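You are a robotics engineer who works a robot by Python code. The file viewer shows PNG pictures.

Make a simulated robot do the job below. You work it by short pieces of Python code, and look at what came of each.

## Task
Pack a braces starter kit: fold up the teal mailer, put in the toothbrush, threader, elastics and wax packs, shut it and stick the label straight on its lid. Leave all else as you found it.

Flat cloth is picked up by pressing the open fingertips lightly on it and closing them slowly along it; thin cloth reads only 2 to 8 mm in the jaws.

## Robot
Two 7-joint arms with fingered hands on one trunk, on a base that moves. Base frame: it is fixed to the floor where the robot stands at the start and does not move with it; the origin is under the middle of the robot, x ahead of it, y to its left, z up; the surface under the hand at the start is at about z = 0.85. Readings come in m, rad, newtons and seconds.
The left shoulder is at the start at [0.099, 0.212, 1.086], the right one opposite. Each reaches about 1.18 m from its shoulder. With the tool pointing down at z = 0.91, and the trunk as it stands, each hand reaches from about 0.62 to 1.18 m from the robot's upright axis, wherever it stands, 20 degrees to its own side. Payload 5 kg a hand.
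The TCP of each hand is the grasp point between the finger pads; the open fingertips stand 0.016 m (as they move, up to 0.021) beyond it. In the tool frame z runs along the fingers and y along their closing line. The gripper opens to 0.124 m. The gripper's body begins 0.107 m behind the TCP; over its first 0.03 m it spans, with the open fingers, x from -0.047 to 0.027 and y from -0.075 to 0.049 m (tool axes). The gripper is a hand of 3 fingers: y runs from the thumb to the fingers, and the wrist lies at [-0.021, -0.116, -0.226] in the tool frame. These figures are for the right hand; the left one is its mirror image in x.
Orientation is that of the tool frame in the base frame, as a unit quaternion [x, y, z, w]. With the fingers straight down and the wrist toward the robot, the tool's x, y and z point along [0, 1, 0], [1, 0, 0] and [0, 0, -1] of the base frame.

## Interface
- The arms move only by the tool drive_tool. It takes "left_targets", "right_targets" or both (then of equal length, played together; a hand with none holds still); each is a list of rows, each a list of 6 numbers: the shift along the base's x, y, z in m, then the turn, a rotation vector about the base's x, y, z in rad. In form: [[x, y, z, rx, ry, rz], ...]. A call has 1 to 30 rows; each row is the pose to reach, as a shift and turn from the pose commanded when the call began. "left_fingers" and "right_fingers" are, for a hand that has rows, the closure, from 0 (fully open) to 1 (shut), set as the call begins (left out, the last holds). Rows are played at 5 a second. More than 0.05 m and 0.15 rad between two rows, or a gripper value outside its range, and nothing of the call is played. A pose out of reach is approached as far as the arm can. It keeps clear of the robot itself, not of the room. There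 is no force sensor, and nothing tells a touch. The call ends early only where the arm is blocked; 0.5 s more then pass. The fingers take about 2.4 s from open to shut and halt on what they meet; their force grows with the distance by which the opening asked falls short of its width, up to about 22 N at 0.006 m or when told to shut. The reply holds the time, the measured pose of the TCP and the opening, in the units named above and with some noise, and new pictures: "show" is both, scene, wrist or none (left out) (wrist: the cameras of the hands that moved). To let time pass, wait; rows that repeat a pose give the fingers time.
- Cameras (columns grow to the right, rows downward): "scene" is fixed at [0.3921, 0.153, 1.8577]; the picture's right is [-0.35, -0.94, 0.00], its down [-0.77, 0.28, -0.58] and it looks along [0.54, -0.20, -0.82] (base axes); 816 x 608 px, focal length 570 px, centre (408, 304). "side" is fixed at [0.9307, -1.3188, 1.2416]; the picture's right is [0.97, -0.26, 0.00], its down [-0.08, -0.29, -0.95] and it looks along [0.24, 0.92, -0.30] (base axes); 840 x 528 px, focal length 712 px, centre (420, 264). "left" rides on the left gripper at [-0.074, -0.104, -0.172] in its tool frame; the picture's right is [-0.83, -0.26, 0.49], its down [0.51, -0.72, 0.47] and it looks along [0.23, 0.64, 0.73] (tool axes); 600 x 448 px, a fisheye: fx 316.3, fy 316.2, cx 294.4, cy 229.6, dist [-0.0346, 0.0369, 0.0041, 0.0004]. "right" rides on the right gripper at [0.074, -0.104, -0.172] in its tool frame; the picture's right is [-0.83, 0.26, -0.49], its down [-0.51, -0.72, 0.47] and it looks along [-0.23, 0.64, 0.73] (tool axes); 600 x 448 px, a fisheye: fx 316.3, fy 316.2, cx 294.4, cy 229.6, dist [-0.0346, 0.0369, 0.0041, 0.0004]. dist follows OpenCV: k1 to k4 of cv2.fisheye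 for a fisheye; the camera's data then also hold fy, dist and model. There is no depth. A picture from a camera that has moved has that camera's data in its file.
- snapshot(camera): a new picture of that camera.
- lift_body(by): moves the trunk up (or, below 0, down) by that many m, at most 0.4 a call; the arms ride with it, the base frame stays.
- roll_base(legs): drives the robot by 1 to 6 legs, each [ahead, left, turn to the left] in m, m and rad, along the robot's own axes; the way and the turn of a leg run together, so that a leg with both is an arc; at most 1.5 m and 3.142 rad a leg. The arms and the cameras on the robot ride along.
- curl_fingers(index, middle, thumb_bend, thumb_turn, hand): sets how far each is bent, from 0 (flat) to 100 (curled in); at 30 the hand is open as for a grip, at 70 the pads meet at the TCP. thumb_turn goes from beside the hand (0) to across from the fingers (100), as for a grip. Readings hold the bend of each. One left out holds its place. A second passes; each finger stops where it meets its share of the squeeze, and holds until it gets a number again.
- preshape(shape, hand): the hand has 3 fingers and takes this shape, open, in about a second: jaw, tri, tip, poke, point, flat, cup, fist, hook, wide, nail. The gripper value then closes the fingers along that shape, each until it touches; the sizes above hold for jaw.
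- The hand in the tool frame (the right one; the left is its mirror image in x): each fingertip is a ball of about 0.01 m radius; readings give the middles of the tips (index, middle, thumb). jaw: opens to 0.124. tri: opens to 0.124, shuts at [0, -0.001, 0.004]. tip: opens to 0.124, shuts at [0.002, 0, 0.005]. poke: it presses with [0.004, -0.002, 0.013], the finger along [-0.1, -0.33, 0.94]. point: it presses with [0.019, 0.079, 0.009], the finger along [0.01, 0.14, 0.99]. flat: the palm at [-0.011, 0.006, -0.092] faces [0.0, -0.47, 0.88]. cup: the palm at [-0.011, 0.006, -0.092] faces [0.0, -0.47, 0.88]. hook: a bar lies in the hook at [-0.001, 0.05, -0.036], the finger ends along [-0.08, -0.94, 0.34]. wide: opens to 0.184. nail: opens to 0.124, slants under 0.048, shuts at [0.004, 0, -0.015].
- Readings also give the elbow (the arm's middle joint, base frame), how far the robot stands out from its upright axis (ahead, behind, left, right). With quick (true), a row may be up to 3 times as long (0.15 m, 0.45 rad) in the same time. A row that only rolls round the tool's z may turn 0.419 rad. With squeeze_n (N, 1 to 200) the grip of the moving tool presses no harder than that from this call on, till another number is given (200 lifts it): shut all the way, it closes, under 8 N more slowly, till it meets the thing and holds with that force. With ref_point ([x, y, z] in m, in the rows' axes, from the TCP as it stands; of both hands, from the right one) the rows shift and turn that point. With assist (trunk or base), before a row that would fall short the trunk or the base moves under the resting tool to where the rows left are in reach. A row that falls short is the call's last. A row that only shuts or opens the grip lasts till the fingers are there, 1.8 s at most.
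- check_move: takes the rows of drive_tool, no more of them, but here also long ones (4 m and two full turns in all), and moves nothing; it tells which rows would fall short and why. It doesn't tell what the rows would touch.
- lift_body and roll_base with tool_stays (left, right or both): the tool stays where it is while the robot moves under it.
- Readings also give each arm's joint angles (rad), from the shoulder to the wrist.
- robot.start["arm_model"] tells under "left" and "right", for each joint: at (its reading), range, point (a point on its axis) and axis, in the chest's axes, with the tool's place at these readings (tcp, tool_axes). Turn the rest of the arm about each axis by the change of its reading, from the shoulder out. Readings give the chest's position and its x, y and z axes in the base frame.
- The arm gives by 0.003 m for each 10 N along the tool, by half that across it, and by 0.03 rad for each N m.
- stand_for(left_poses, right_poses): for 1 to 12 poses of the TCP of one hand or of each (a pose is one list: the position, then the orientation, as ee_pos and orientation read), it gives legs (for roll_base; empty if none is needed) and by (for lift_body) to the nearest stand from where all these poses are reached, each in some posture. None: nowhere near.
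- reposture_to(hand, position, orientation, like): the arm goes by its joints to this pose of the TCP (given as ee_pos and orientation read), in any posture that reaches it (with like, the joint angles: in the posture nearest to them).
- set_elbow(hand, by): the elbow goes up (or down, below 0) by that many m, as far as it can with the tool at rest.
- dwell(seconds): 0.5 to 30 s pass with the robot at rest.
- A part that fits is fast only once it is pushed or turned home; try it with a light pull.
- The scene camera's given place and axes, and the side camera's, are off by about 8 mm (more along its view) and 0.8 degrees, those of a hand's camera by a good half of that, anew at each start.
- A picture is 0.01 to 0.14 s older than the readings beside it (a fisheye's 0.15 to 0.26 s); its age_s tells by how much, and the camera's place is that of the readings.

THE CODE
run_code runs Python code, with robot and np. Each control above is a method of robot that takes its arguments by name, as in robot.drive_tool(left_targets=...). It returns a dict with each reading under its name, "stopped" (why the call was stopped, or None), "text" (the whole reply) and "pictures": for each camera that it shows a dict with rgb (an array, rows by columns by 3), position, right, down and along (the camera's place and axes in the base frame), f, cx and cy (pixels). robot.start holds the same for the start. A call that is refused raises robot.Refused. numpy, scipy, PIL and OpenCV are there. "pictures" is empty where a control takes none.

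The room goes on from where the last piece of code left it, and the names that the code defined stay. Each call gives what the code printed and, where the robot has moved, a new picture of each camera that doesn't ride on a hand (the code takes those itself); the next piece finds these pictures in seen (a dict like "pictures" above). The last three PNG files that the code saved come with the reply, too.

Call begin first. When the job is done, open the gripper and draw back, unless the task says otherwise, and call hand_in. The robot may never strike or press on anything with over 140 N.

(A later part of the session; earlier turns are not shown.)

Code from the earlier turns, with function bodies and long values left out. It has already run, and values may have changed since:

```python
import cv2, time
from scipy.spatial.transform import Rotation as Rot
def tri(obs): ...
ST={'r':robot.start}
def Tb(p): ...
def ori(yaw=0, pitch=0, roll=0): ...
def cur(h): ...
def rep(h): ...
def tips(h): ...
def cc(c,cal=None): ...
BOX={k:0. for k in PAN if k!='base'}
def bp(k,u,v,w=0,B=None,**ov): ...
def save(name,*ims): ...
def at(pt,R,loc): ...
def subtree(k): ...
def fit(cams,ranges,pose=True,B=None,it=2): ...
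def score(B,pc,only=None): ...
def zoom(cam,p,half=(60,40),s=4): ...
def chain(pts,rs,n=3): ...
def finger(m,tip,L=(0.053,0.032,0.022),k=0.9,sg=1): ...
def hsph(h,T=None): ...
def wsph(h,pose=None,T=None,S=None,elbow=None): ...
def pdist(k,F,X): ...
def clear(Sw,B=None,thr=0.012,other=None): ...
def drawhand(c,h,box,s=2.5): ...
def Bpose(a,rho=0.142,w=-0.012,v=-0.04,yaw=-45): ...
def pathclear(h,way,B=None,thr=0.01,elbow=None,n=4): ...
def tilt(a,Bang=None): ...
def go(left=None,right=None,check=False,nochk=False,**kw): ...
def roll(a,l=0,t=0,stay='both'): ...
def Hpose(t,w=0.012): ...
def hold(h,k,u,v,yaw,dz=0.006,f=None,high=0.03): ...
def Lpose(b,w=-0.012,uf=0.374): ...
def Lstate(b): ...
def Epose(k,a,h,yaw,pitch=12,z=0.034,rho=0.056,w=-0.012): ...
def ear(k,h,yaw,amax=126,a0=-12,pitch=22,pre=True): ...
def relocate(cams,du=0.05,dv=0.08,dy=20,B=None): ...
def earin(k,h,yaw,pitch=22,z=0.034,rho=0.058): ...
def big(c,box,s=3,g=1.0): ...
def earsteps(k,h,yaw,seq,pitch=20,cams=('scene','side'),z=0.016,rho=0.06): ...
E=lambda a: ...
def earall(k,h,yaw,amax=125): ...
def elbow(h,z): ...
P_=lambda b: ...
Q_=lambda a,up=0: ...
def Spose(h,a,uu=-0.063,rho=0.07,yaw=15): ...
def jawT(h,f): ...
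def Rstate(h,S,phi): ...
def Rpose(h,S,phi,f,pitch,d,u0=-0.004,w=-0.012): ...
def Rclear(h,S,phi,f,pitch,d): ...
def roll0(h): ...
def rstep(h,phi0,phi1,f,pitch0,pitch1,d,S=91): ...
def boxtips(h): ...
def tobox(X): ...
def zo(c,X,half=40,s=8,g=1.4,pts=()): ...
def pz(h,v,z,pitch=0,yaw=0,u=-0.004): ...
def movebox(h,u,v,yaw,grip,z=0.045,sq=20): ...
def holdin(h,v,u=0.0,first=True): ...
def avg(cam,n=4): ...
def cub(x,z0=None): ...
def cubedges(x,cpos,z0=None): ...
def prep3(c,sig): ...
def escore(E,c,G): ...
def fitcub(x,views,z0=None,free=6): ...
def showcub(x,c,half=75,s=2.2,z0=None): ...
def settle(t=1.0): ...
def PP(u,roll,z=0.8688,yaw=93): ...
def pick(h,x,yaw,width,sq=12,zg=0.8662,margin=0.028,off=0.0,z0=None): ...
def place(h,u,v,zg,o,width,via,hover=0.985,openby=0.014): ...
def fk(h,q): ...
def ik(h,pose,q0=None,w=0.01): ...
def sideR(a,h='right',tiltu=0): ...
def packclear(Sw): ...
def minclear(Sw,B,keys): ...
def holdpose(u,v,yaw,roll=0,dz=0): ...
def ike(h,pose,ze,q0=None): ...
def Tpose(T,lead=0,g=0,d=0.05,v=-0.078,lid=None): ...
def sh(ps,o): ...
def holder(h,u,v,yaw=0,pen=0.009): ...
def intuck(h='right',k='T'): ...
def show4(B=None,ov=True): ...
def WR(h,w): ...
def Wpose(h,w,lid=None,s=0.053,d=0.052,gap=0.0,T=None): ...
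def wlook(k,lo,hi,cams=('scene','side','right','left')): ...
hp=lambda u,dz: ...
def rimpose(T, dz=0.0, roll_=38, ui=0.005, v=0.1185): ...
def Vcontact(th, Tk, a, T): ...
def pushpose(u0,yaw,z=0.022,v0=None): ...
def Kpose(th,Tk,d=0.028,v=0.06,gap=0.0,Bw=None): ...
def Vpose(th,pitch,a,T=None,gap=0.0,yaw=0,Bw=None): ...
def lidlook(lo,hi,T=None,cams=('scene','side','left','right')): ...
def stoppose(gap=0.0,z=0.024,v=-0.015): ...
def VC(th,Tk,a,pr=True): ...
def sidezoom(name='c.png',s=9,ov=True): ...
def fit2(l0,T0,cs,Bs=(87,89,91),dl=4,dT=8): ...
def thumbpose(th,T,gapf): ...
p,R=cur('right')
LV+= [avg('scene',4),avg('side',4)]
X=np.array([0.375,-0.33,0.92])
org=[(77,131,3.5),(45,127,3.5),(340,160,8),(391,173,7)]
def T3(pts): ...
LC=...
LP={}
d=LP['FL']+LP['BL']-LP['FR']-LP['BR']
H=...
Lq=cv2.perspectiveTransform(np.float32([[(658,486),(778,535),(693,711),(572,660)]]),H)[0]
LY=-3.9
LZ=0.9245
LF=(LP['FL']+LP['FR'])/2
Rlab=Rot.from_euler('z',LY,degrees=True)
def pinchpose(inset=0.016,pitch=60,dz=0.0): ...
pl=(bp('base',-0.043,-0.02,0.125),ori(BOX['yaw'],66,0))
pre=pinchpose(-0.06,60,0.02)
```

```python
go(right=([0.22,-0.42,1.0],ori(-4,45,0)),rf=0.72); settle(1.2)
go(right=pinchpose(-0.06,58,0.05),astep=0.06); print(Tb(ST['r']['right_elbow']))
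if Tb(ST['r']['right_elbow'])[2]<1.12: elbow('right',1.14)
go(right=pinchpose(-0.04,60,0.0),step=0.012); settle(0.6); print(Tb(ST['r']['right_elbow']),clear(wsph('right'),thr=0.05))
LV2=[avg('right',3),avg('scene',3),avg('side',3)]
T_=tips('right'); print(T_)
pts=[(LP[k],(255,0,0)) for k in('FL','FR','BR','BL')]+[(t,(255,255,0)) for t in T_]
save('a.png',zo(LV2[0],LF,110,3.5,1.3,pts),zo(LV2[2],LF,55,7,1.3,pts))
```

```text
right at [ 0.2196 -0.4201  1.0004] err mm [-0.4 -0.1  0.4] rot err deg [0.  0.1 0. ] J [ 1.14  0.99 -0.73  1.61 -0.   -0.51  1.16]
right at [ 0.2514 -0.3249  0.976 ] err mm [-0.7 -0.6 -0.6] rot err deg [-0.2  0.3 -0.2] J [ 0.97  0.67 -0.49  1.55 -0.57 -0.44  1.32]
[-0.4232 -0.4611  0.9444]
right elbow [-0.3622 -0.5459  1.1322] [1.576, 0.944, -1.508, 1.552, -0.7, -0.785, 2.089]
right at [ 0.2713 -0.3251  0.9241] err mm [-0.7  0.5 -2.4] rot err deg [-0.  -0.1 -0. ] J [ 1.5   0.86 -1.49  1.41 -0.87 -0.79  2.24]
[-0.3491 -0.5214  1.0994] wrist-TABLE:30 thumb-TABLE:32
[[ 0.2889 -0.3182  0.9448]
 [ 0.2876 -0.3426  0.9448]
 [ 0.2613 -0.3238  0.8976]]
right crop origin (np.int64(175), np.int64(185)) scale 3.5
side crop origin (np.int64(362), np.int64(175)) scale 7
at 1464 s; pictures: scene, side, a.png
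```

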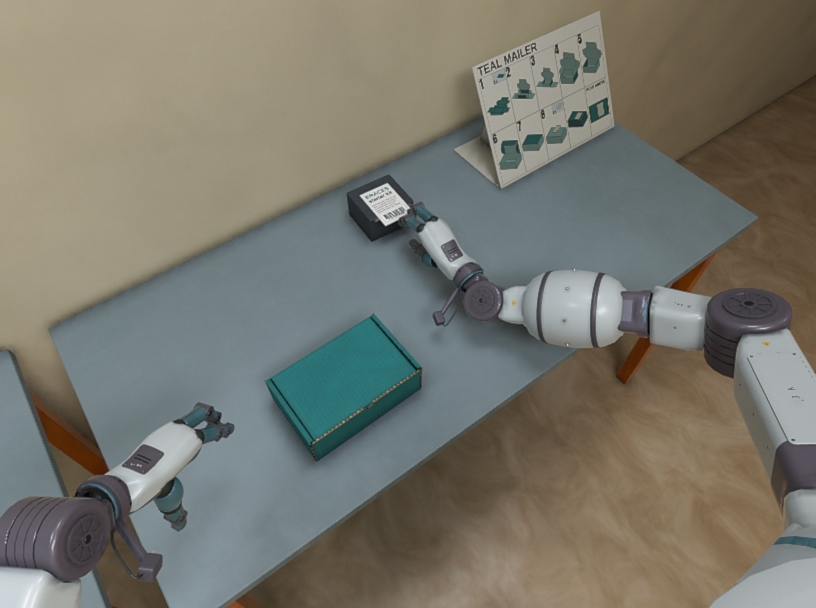

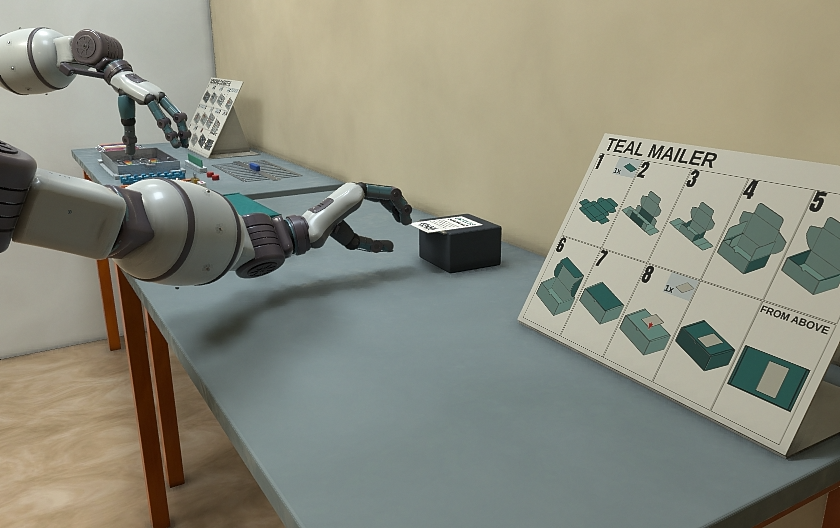

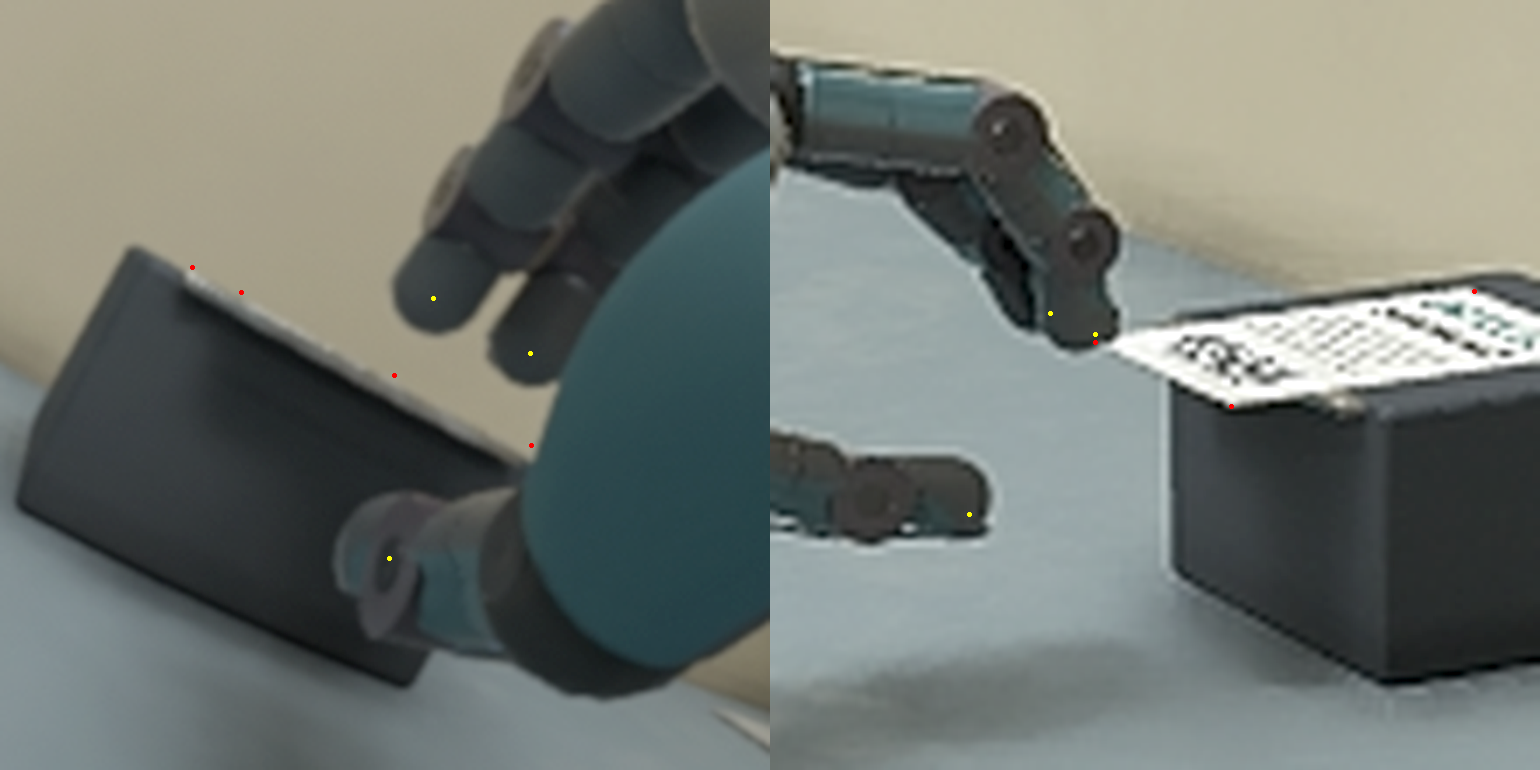

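```python
go(right=pinchpose(0.016,60,0.001),step=0.006); settle(0.6); print(Tb(ST['r']['right_elbow']),clear(wsph('right'),thr=0.04))
LV2=[avg('right',2),avg('scene',2),avg('side',3)]
T_=tips('right'); print(T_)
pts=[(LP[k],(255,0,0)) for k in('FL','FR','BR','BL')]+[(t,(255,255,0)) for t in T_]
save('a.png',zo(LV2[0],LF,110,3.5,1.3,pts),zo(LV2[2],LF,45,8.5,1.3))
```

```text
right at [ 0.3279 -0.3285  0.9281] err mm [0.1 0.9 0.6] rot err deg [-0.  0.  0.] J [ 1.55  0.76 -1.51  1.21 -0.91 -0.7   2.32]
[-0.3133 -0.4852  1.0955] wrist-TABLE:34 thumb-TABLE:36
[[ 0.3453 -0.3217  0.949 ]
 [ 0.344  -0.3462  0.949 ]
 [ 0.3177 -0.3274  0.9018]]
right crop origin (np.int64(202), np.int64(198)) scale 3.5
side crop origin (np.int64(372), np.int64(185)) scale 8.5
at 1467 s; pictures: scene, side, a.png
```

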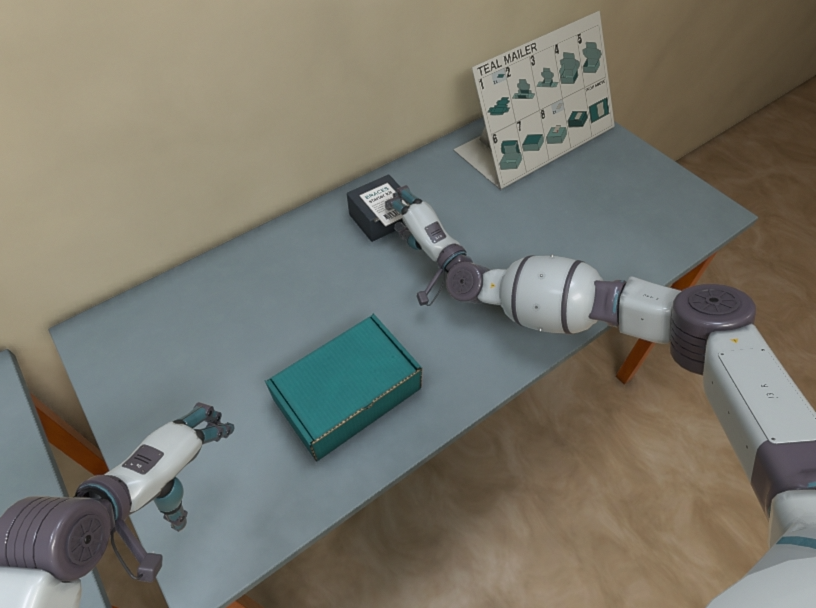

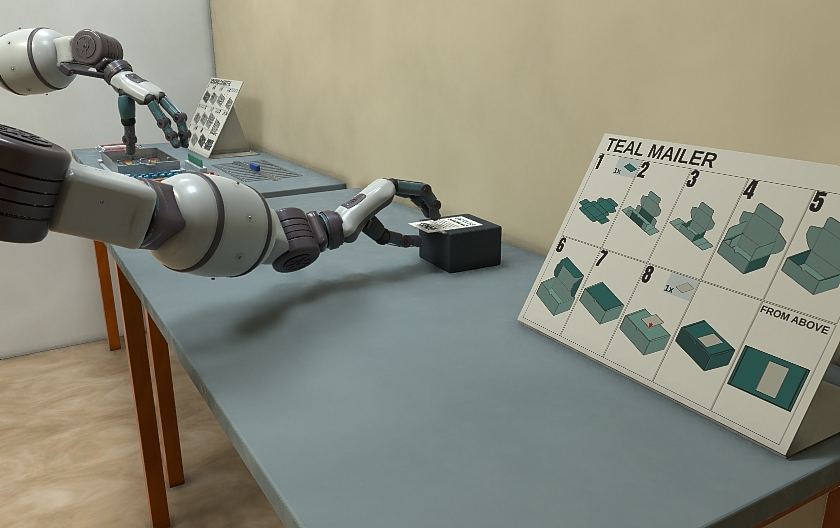

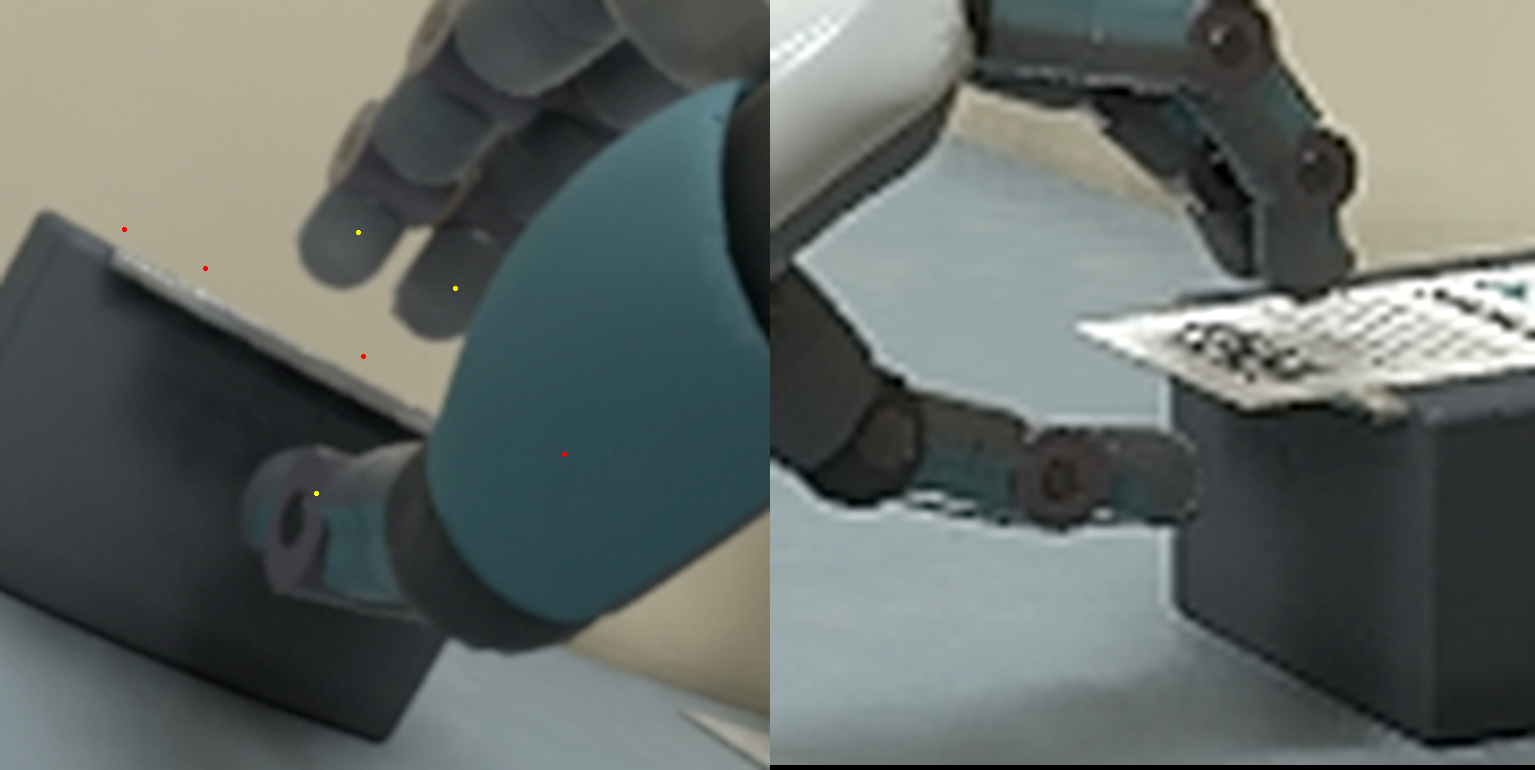

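```python
ps=pinchpose(0.0165,60,-0.0005)
go(right=ps,quiet=True); go(right=ps,rf=1.0,squeeze_n=12,quiet=True); settle(1.0); rep('right'); print(tips('right'),ST['r']['right_finger_gap'],ST['r']['right_bend'])
def labelpics(X,s=8.5):
    global LV2
    LV2=[avg('right',2),avg('scene',2),avg('side',3)]
    save('a.png',zo(LV2[0],X,110,3.5,1.3),zo(LV2[2],X,55,7,1.3)); save('b.png',zo(LV2[1],X,55,7,1.3))
labelpics(LF+[0.03,0,0])
```

```text
right at [ 0.3283 -0.3299  0.9279] err mm [ 0.  -0.4  1.9] rot err deg [-0.1 -0.6  0.1] J [ 1.55  0.76 -1.5   1.2  -0.93 -0.71  2.33]
[[ 0.3373 -0.322   0.9325]
 [ 0.3384 -0.3467  0.9339]
 [ 0.3252 -0.329   0.9164]] 0.0 [70.0, 69.0, 69.0, 100.0]
right crop origin (np.int64(183), np.int64(193)) scale 3.5
side crop origin (np.int64(377), np.int64(172)) scale 7
scene crop origin (np.int64(337), np.int64(157)) scale 7
at 1470 s; pictures: scene, side, a.png, b.png
```

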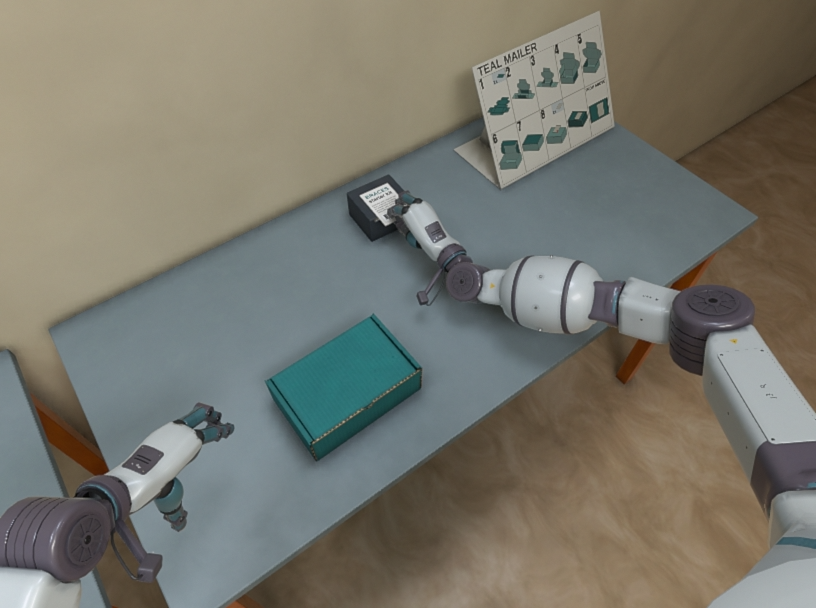

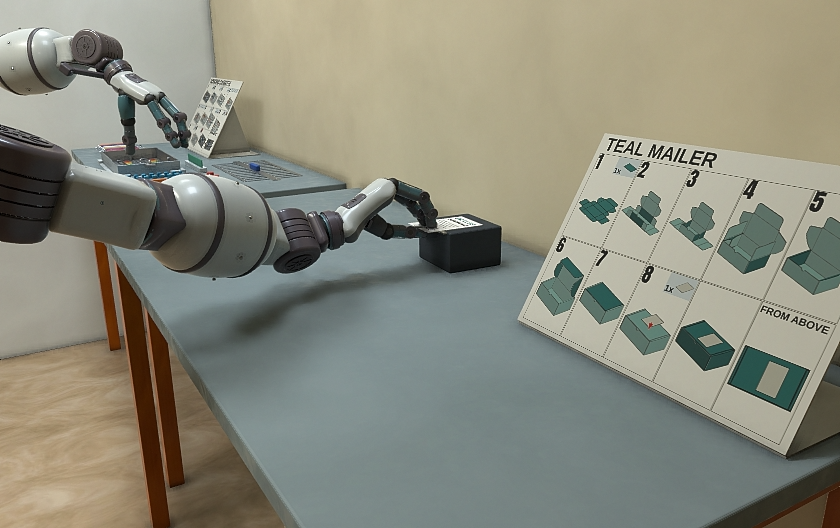

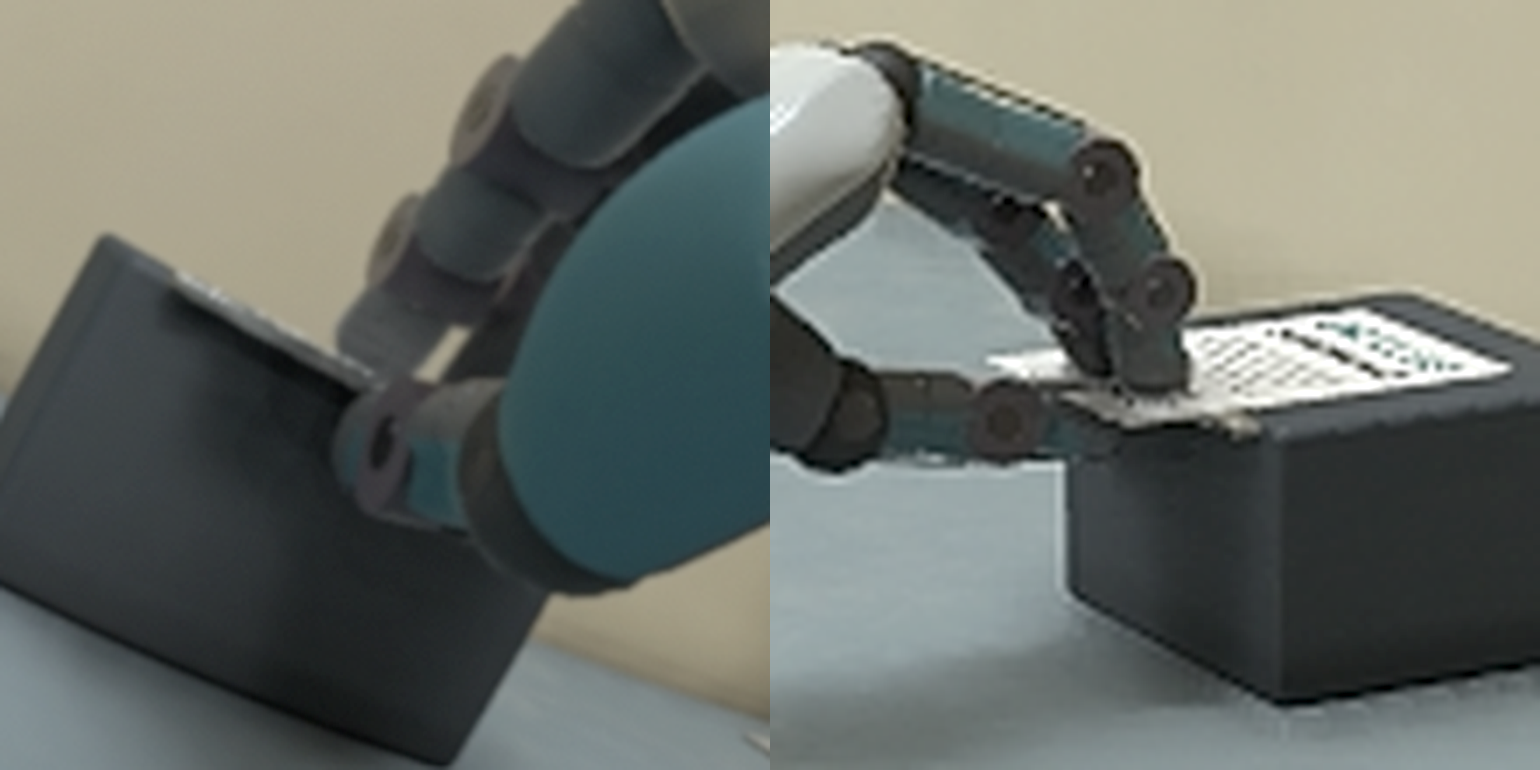

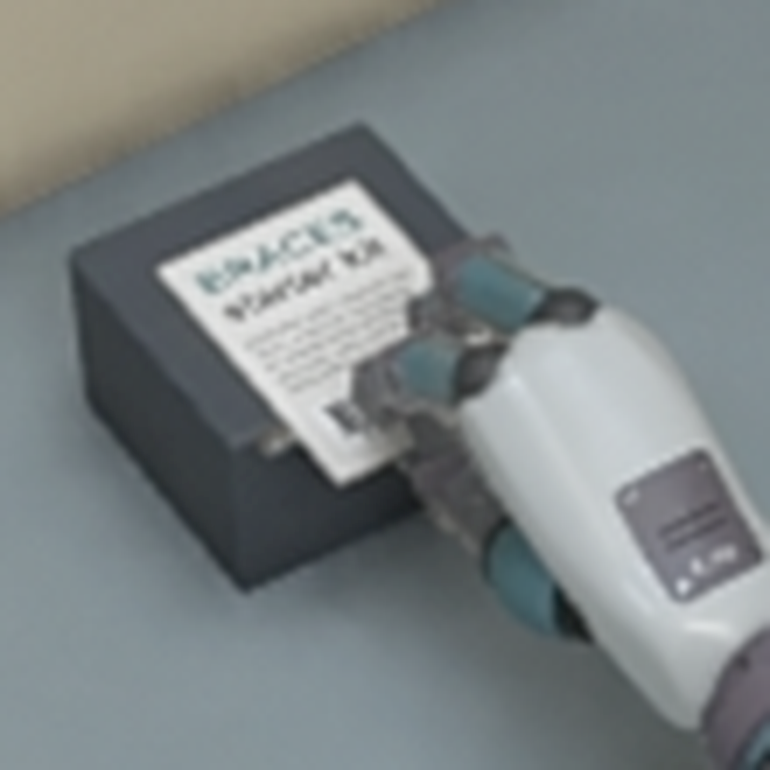

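```python
p,R=cur('right')
go(right=[(p+Rlab.apply([-0.002,0,0.008]),R),(p+Rlab.apply([-0.006,0,0.016]),R)],step=0.002,quiet=True); settle(0.6); rep('right'); print(tips('right'),ST['r']['right_finger_gap'])
labelpics(LF+[0.03,0,0.005])
```

```text
right at [ 0.322  -0.33    0.9423] err mm [-0.3 -1.   0.3] rot err deg [-0.1 -0.2 -0.2] J [ 1.56  0.78 -1.49  1.25 -0.88 -0.7   2.28]
[[ 0.3301 -0.3219  0.9456]
 [ 0.3298 -0.3465  0.9466]
 [ 0.319  -0.3282  0.9311]] 0.0
right crop origin (np.int64(173), np.int64(202)) scale 3.5
side crop origin (np.int64(377), np.int64(170)) scale 7
scene crop origin (np.int64(337), np.int64(155)) scale 7
at 1473 s; pictures: scene, side, a.png, b.png
```

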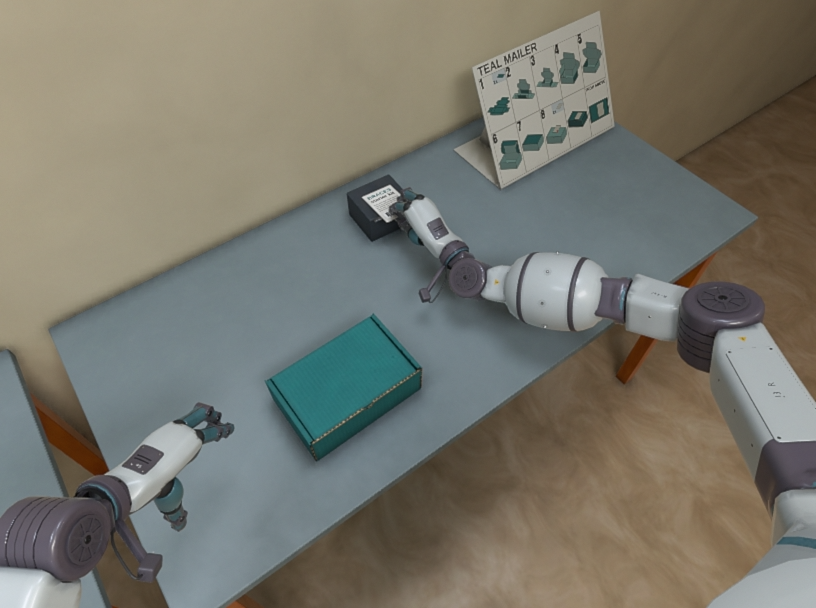

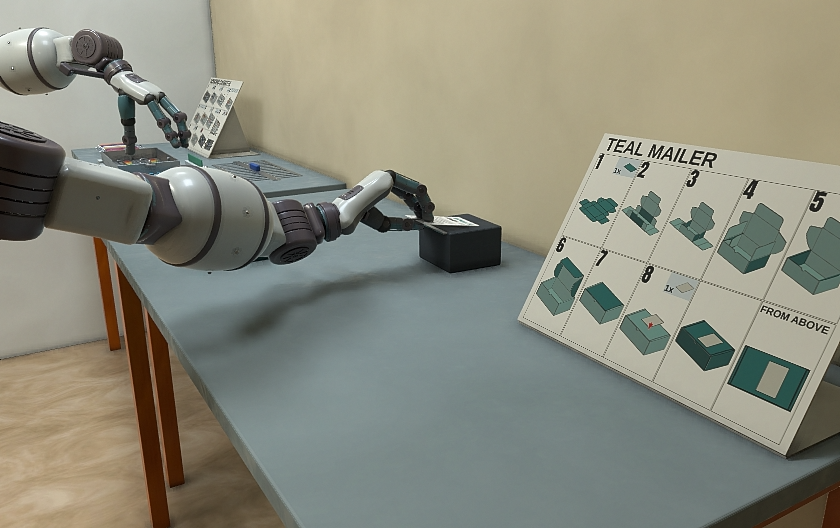

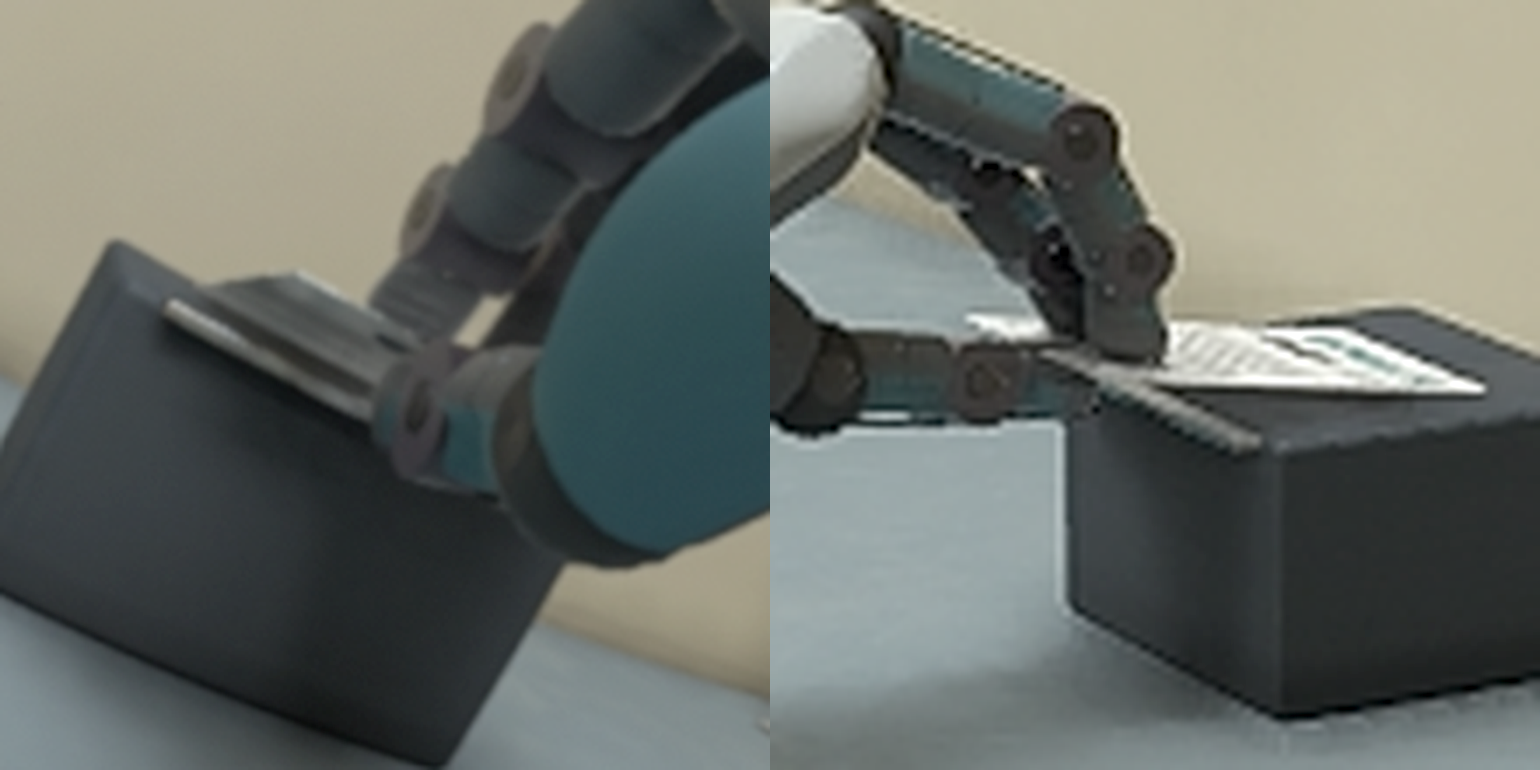

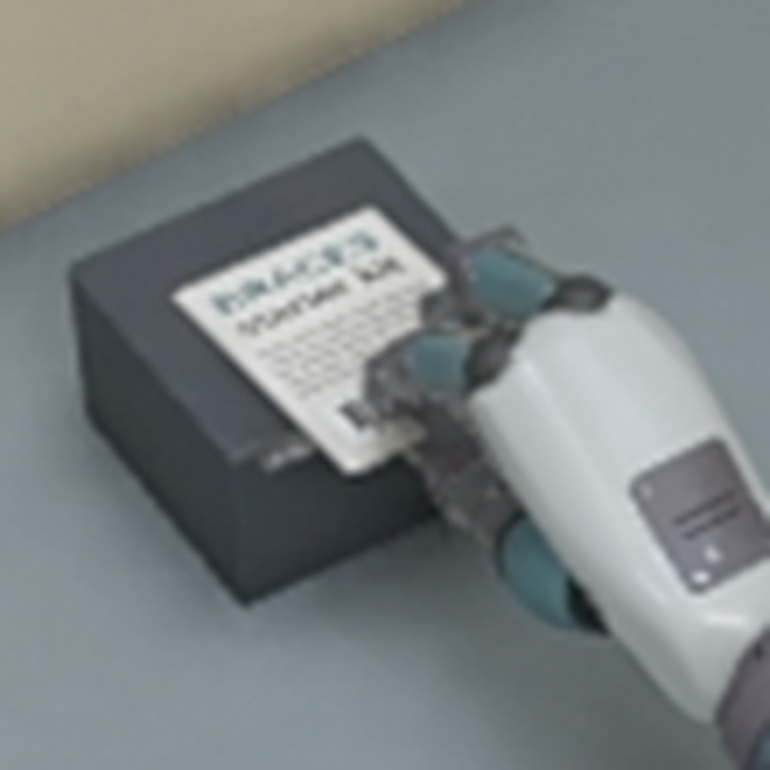

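```python
p,R=cur('right')
go(right=[(p+Rlab.apply([-0.008,0,0.03]),R),(p+Rlab.apply([-0.02,0,0.085]),R)],step=0.004,quiet=True); settle(1.0); rep('right'); print(tips('right'),ST['r']['right_finger_gap'])
labelpics(cur('right')[0]+[0.03,0,-0.025])
```

```text
right at [ 0.3023 -0.3277  1.0285] err mm [-0.1 -0.   1.5] rot err deg [-0.  -0.  -0.2] J [ 1.65  0.88 -1.49  1.44 -0.68 -0.71  2.08]
[[ 0.3107 -0.3196  1.0319]
 [ 0.3092 -0.3442  1.0312]
 [ 0.3005 -0.327   1.0192]] 0.0
right crop origin (np.int64(162), np.int64(214)) scale 3.5
side crop origin (np.int64(370), np.int64(131)) scale 7
scene crop origin (np.int64(340), np.int64(135)) scale 7
at 1479 s; pictures: scene, side, a.png, b.png
```

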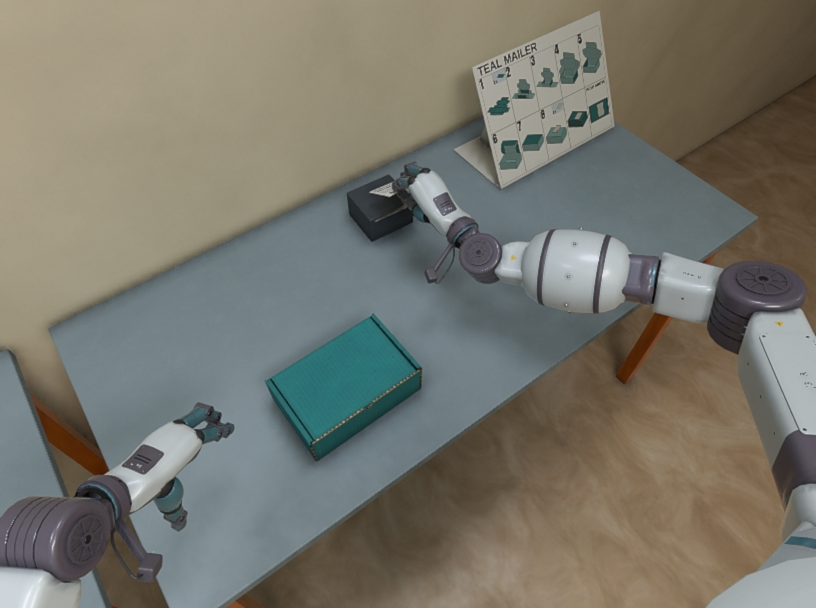

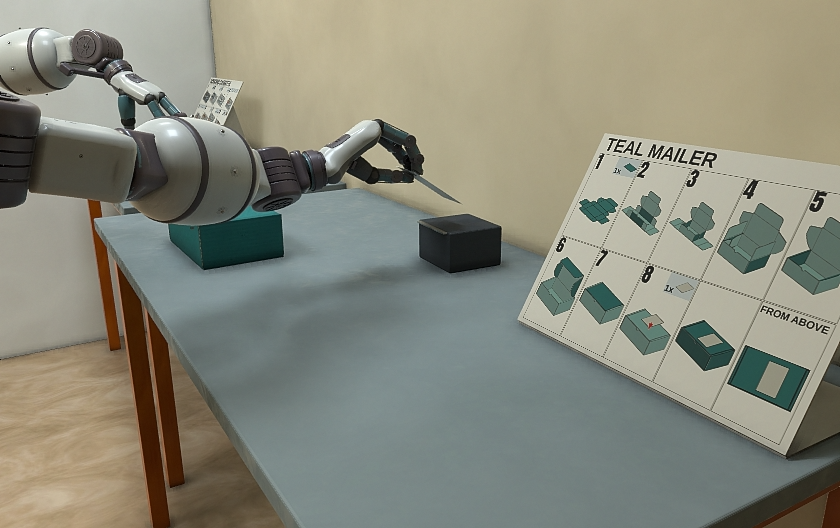

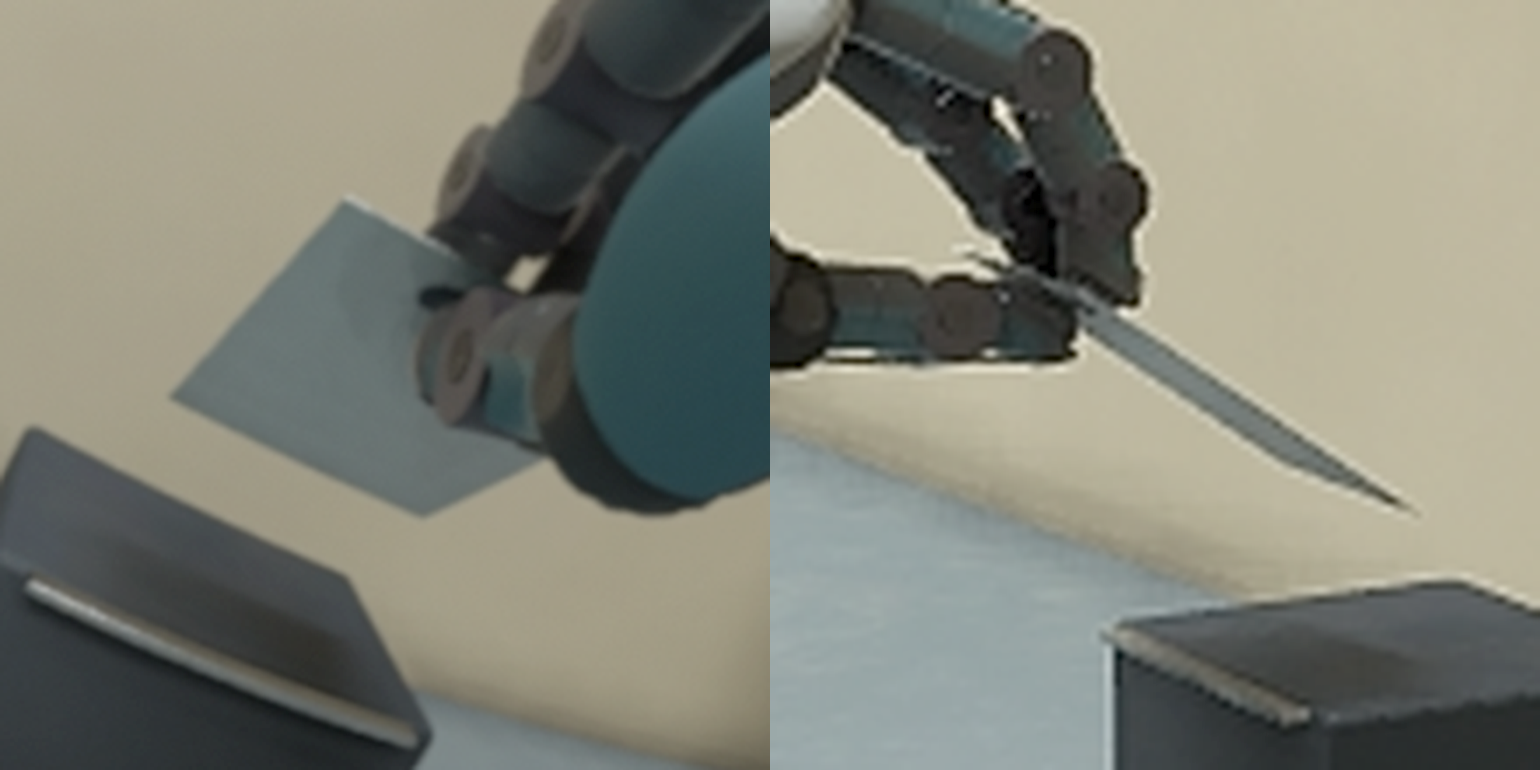

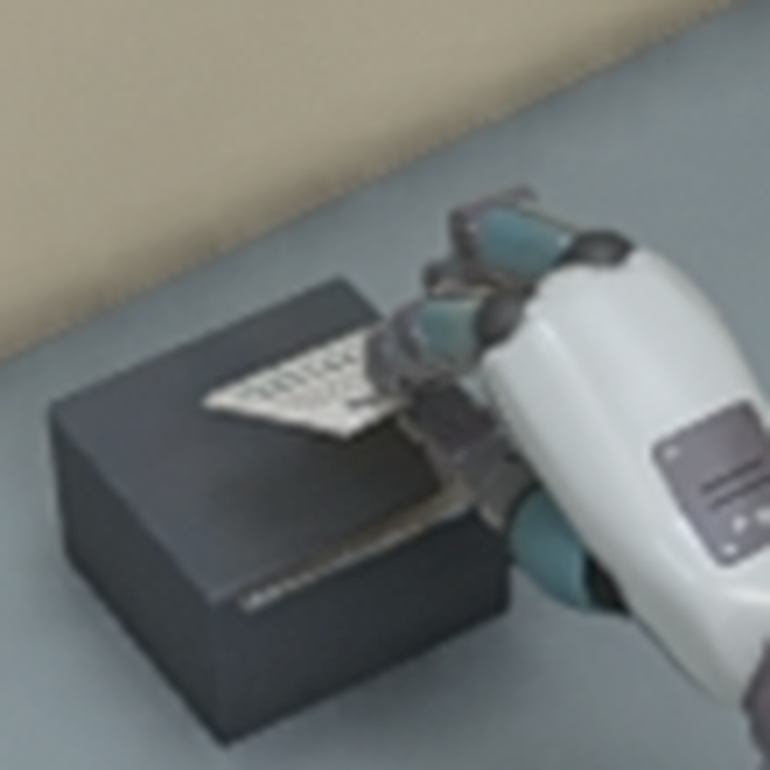

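```python
BOX.update(F=90,B=90,lid=91.5,T=89)
p,R=cur('right')
hov=(bp('base',-0.04,-0.02,0.175),ori(BOX['yaw'],72,0))
way=[([0.24,-0.30,1.06],R),([0.08,-0.2,1.07],ori(0,66,0)),(hov[0]+[0,0,0.04],hov[1]),hov]
pathclear('right',way,thr=0.03)
go(right=way[:2],step=0.015,astep=0.05,squeeze_n=7,rf=1.0); print(Tb(ST['r']['right_elbow']),ST['r']['right_fingertips'])
go(right=way[2:],step=0.012,astep=0.05); settle(1.0); print(Tb(ST['r']['right_elbow']),ST['r']['right_fingertips'])
C={n:avg(n,2) for n in('scene','side','right','left')}
X=cur('right')[0]+[0.04,0,-0.025]
save('a.png',zo(C['right'],X,130,3,1.3),zo(C['left'],X,80,5,1.3)); save('b.png',zo(C['scene'],X,70,5.5,1.3),zo(C['side'],X,70,5.5,1.3))
```

```text
right at [ 0.0784 -0.2002  1.0698] err mm [-1.6 -0.2 -0.2] rot err deg [ 0.1 -0.1  0.1] J [ 1.56  1.07 -1.52  2.12 -0.72 -1.14  1.89]
[-0.4119 -0.5794  1.1478] [[0.0085, 0.0051, 0.0051], [-0.0151, 0.0076, 0.0047], [0.0011, -0.0099, 0.0024]]
right at [ 0.0155 -0.0228  1.0261] err mm [-0.5  0.  -0.9] rot err deg [-0.1  0.2  0.2] J [ 1.45  0.74 -1.62  2.14 -0.93 -1.46  1.74]
[-0.3246 -0.4741  1.0614] [[0.0076, 0.0071, 0.0043], [-0.015, 0.008, 0.0036], [0.0013, -0.0105, 0.0031]]
right crop origin (np.int64(140), np.int64(201)) scale 3
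left crop origin (np.int64(258), np.int64(15)) scale 5
scene crop origin (np.int64(277), np.int64(282)) scale 5.5
side crop origin (np.int64(149), np.int64(105)) scale 5.5
at 1489 s; pictures: scene, side, a.png, b.png
```

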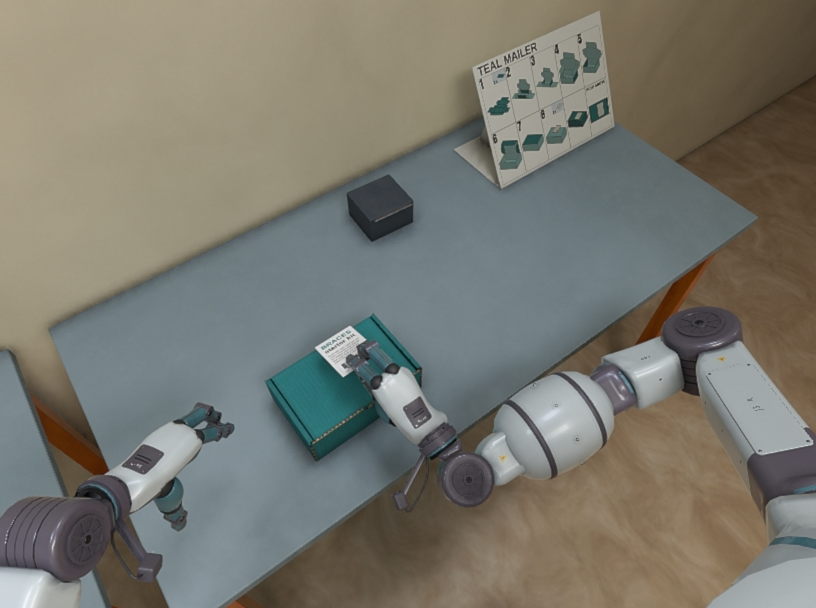

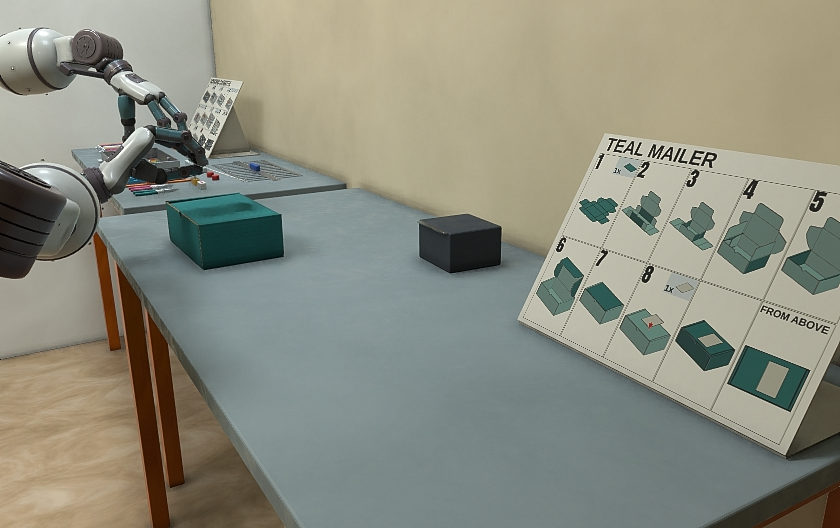

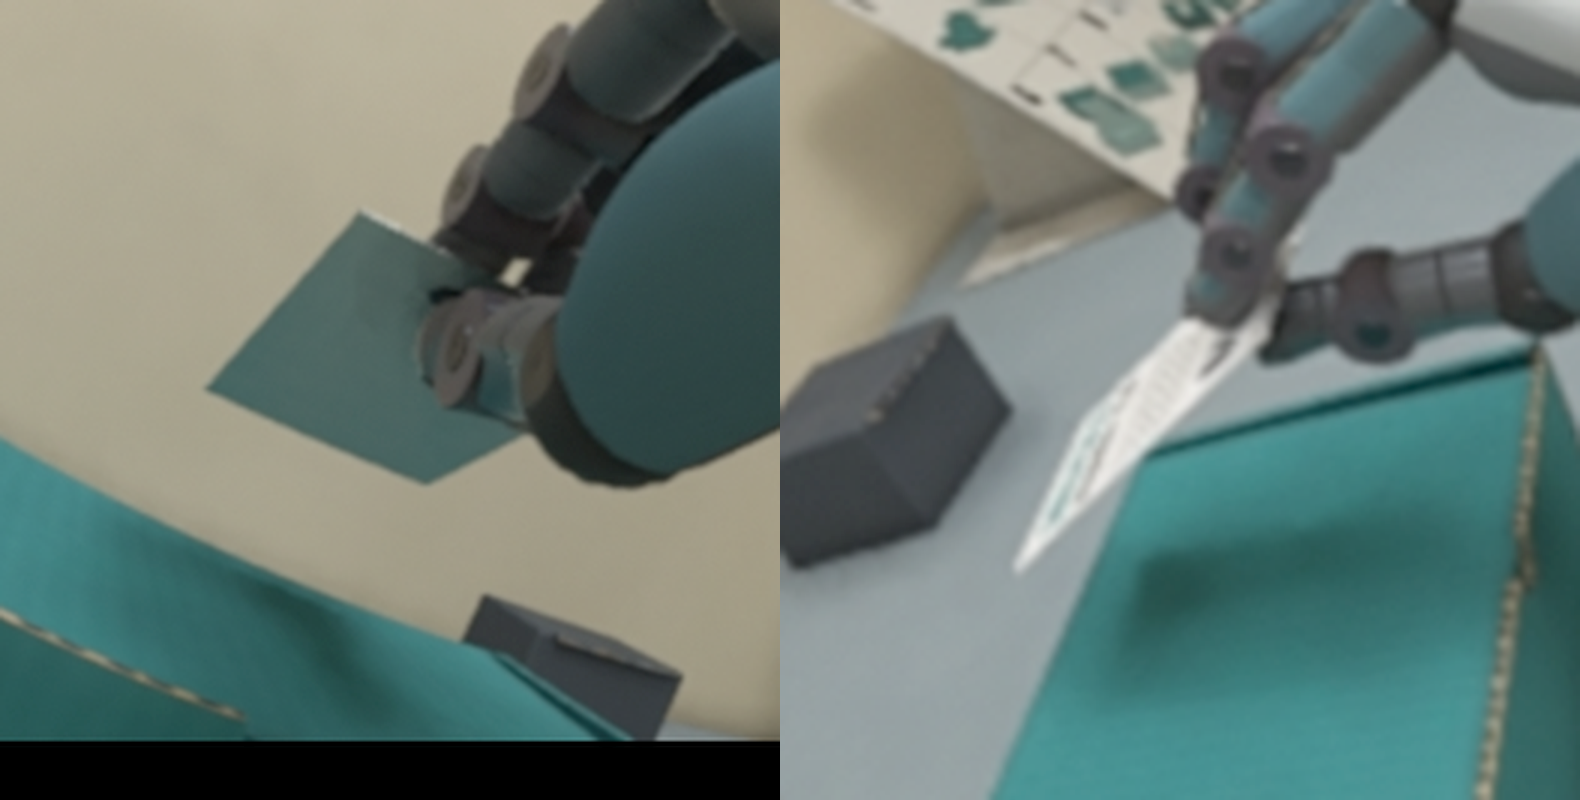

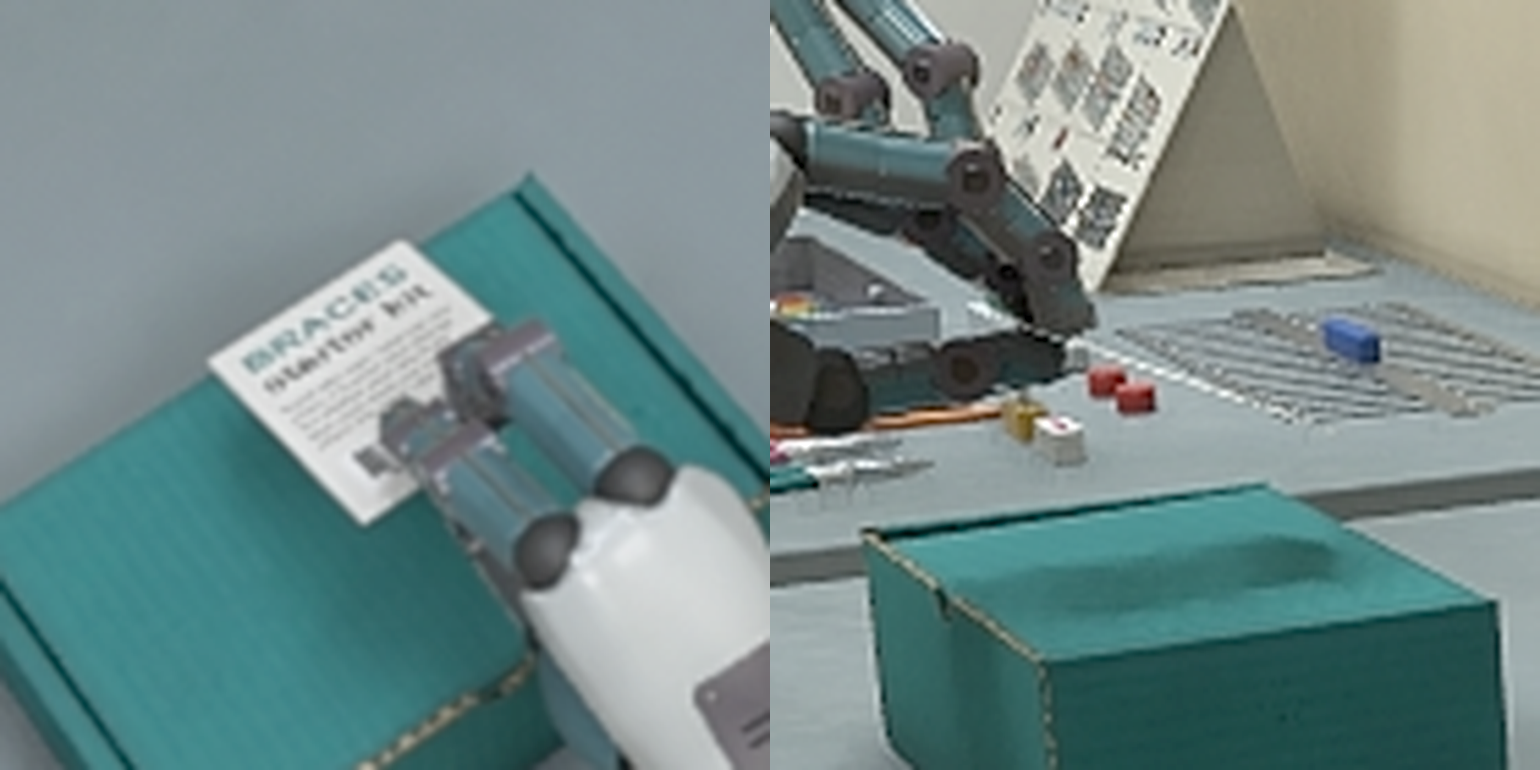

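```python
fit(list(C.values()),{},True)
O={'right':(140,201,3),'left':(258,15,5),'scene':(277,282,5.5),'side':(149,105,5.5)}
def TT3(d): return tri([(cc(C[n]),O[n][0]+p[0]/O[n][2]-0.5,O[n][1]+p[1]/O[n][2]-0.5) for n,p in d.items()])
Q={'FL':{'right':(360,211),'scene':(362,525)},'BL':{'right':(205,387),'left':(235,574),'scene':(207,358)},'BR':{'right':(428,485),'left':(302,425),'scene':(402,240)},
'boxBR':{'scene':(530,173),'side':(727,602)},'boxFRtop':{'left':(760,345),'side':(275,660)}}
LQ={}
for k,d in Q.items():
    X,res=TT3(d); LQ[k]=X; print(k,tobox(X).round(4),[r.tolist() for r in res])
a=tobox(LQ['BL'])-tobox(LQ['FL']); b=tobox(LQ['BL'])-tobox(LQ['BR'])
print('long',np.linalg.norm(a),'yaw',np.degrees(np.arctan2(a[1],a[0])),'slope',np.degrees(np.arcsin(a[2]/np.linalg.norm(a))),'short',np.linalg.norm(b),'yaw',np.degrees(np.arctan2(-b[0],b[1])),'roll',np.degrees(np.arcsin(b[2]/np.linalg.norm(b))))
boxtips('right'); show4()
```

```text
{'F': 90.0, 'B': 90.0, 'lid': 91.5, 'T': 89.0, 'eFL': 90.0, 'eBL': 90.0, 'wL': 95.0, 'SL': 90.0, 'rL': 90.0, 'iL': 90.0, 'eFR': 90.0, 'eBR': 90.0, 'wR': 88.0, 'SR': 90.0, 'rR': 90.0, 'iR': 90.0, 'u': 0.0571, 'v': -0.0095, 'yaw': 0.8}
FL [-0.0494  0.0248  0.1755] [[-0.4, -0.2], [0.2, -0.1]]
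BL [0.0552 0.0209 0.1298] [[0.2, -0.3], [-0.2, 0.3], [0.2, 0.1]]
BR [ 0.0541 -0.0551  0.132 ] [[-0.4, -0.4], [0.7, 0.1], [-0.1, -0.4]]
boxBR [ 0.0766 -0.1213  0.0844] [[0.0, 0.1], [0.1, -0.1]]
boxFRtop [-0.0761 -0.1176  0.0845] [[0.3, 0.1], [0.2, -0.2]]
long 0.11424659751118682 yaw -2.18386416210846 slope -23.599731573708137 short 0.07602108286649635 yaw -0.8100786928597837 roll -1.6951841503030356
err [-0.7  0.2 -0.7] [[-0.0357, -0.0049, 0.1797], [-0.0361, -0.0275, 0.1808], [-0.0423, -0.0112, 0.1634]] 0.0007
at 1489 s; pictures: a.png, b.png
```

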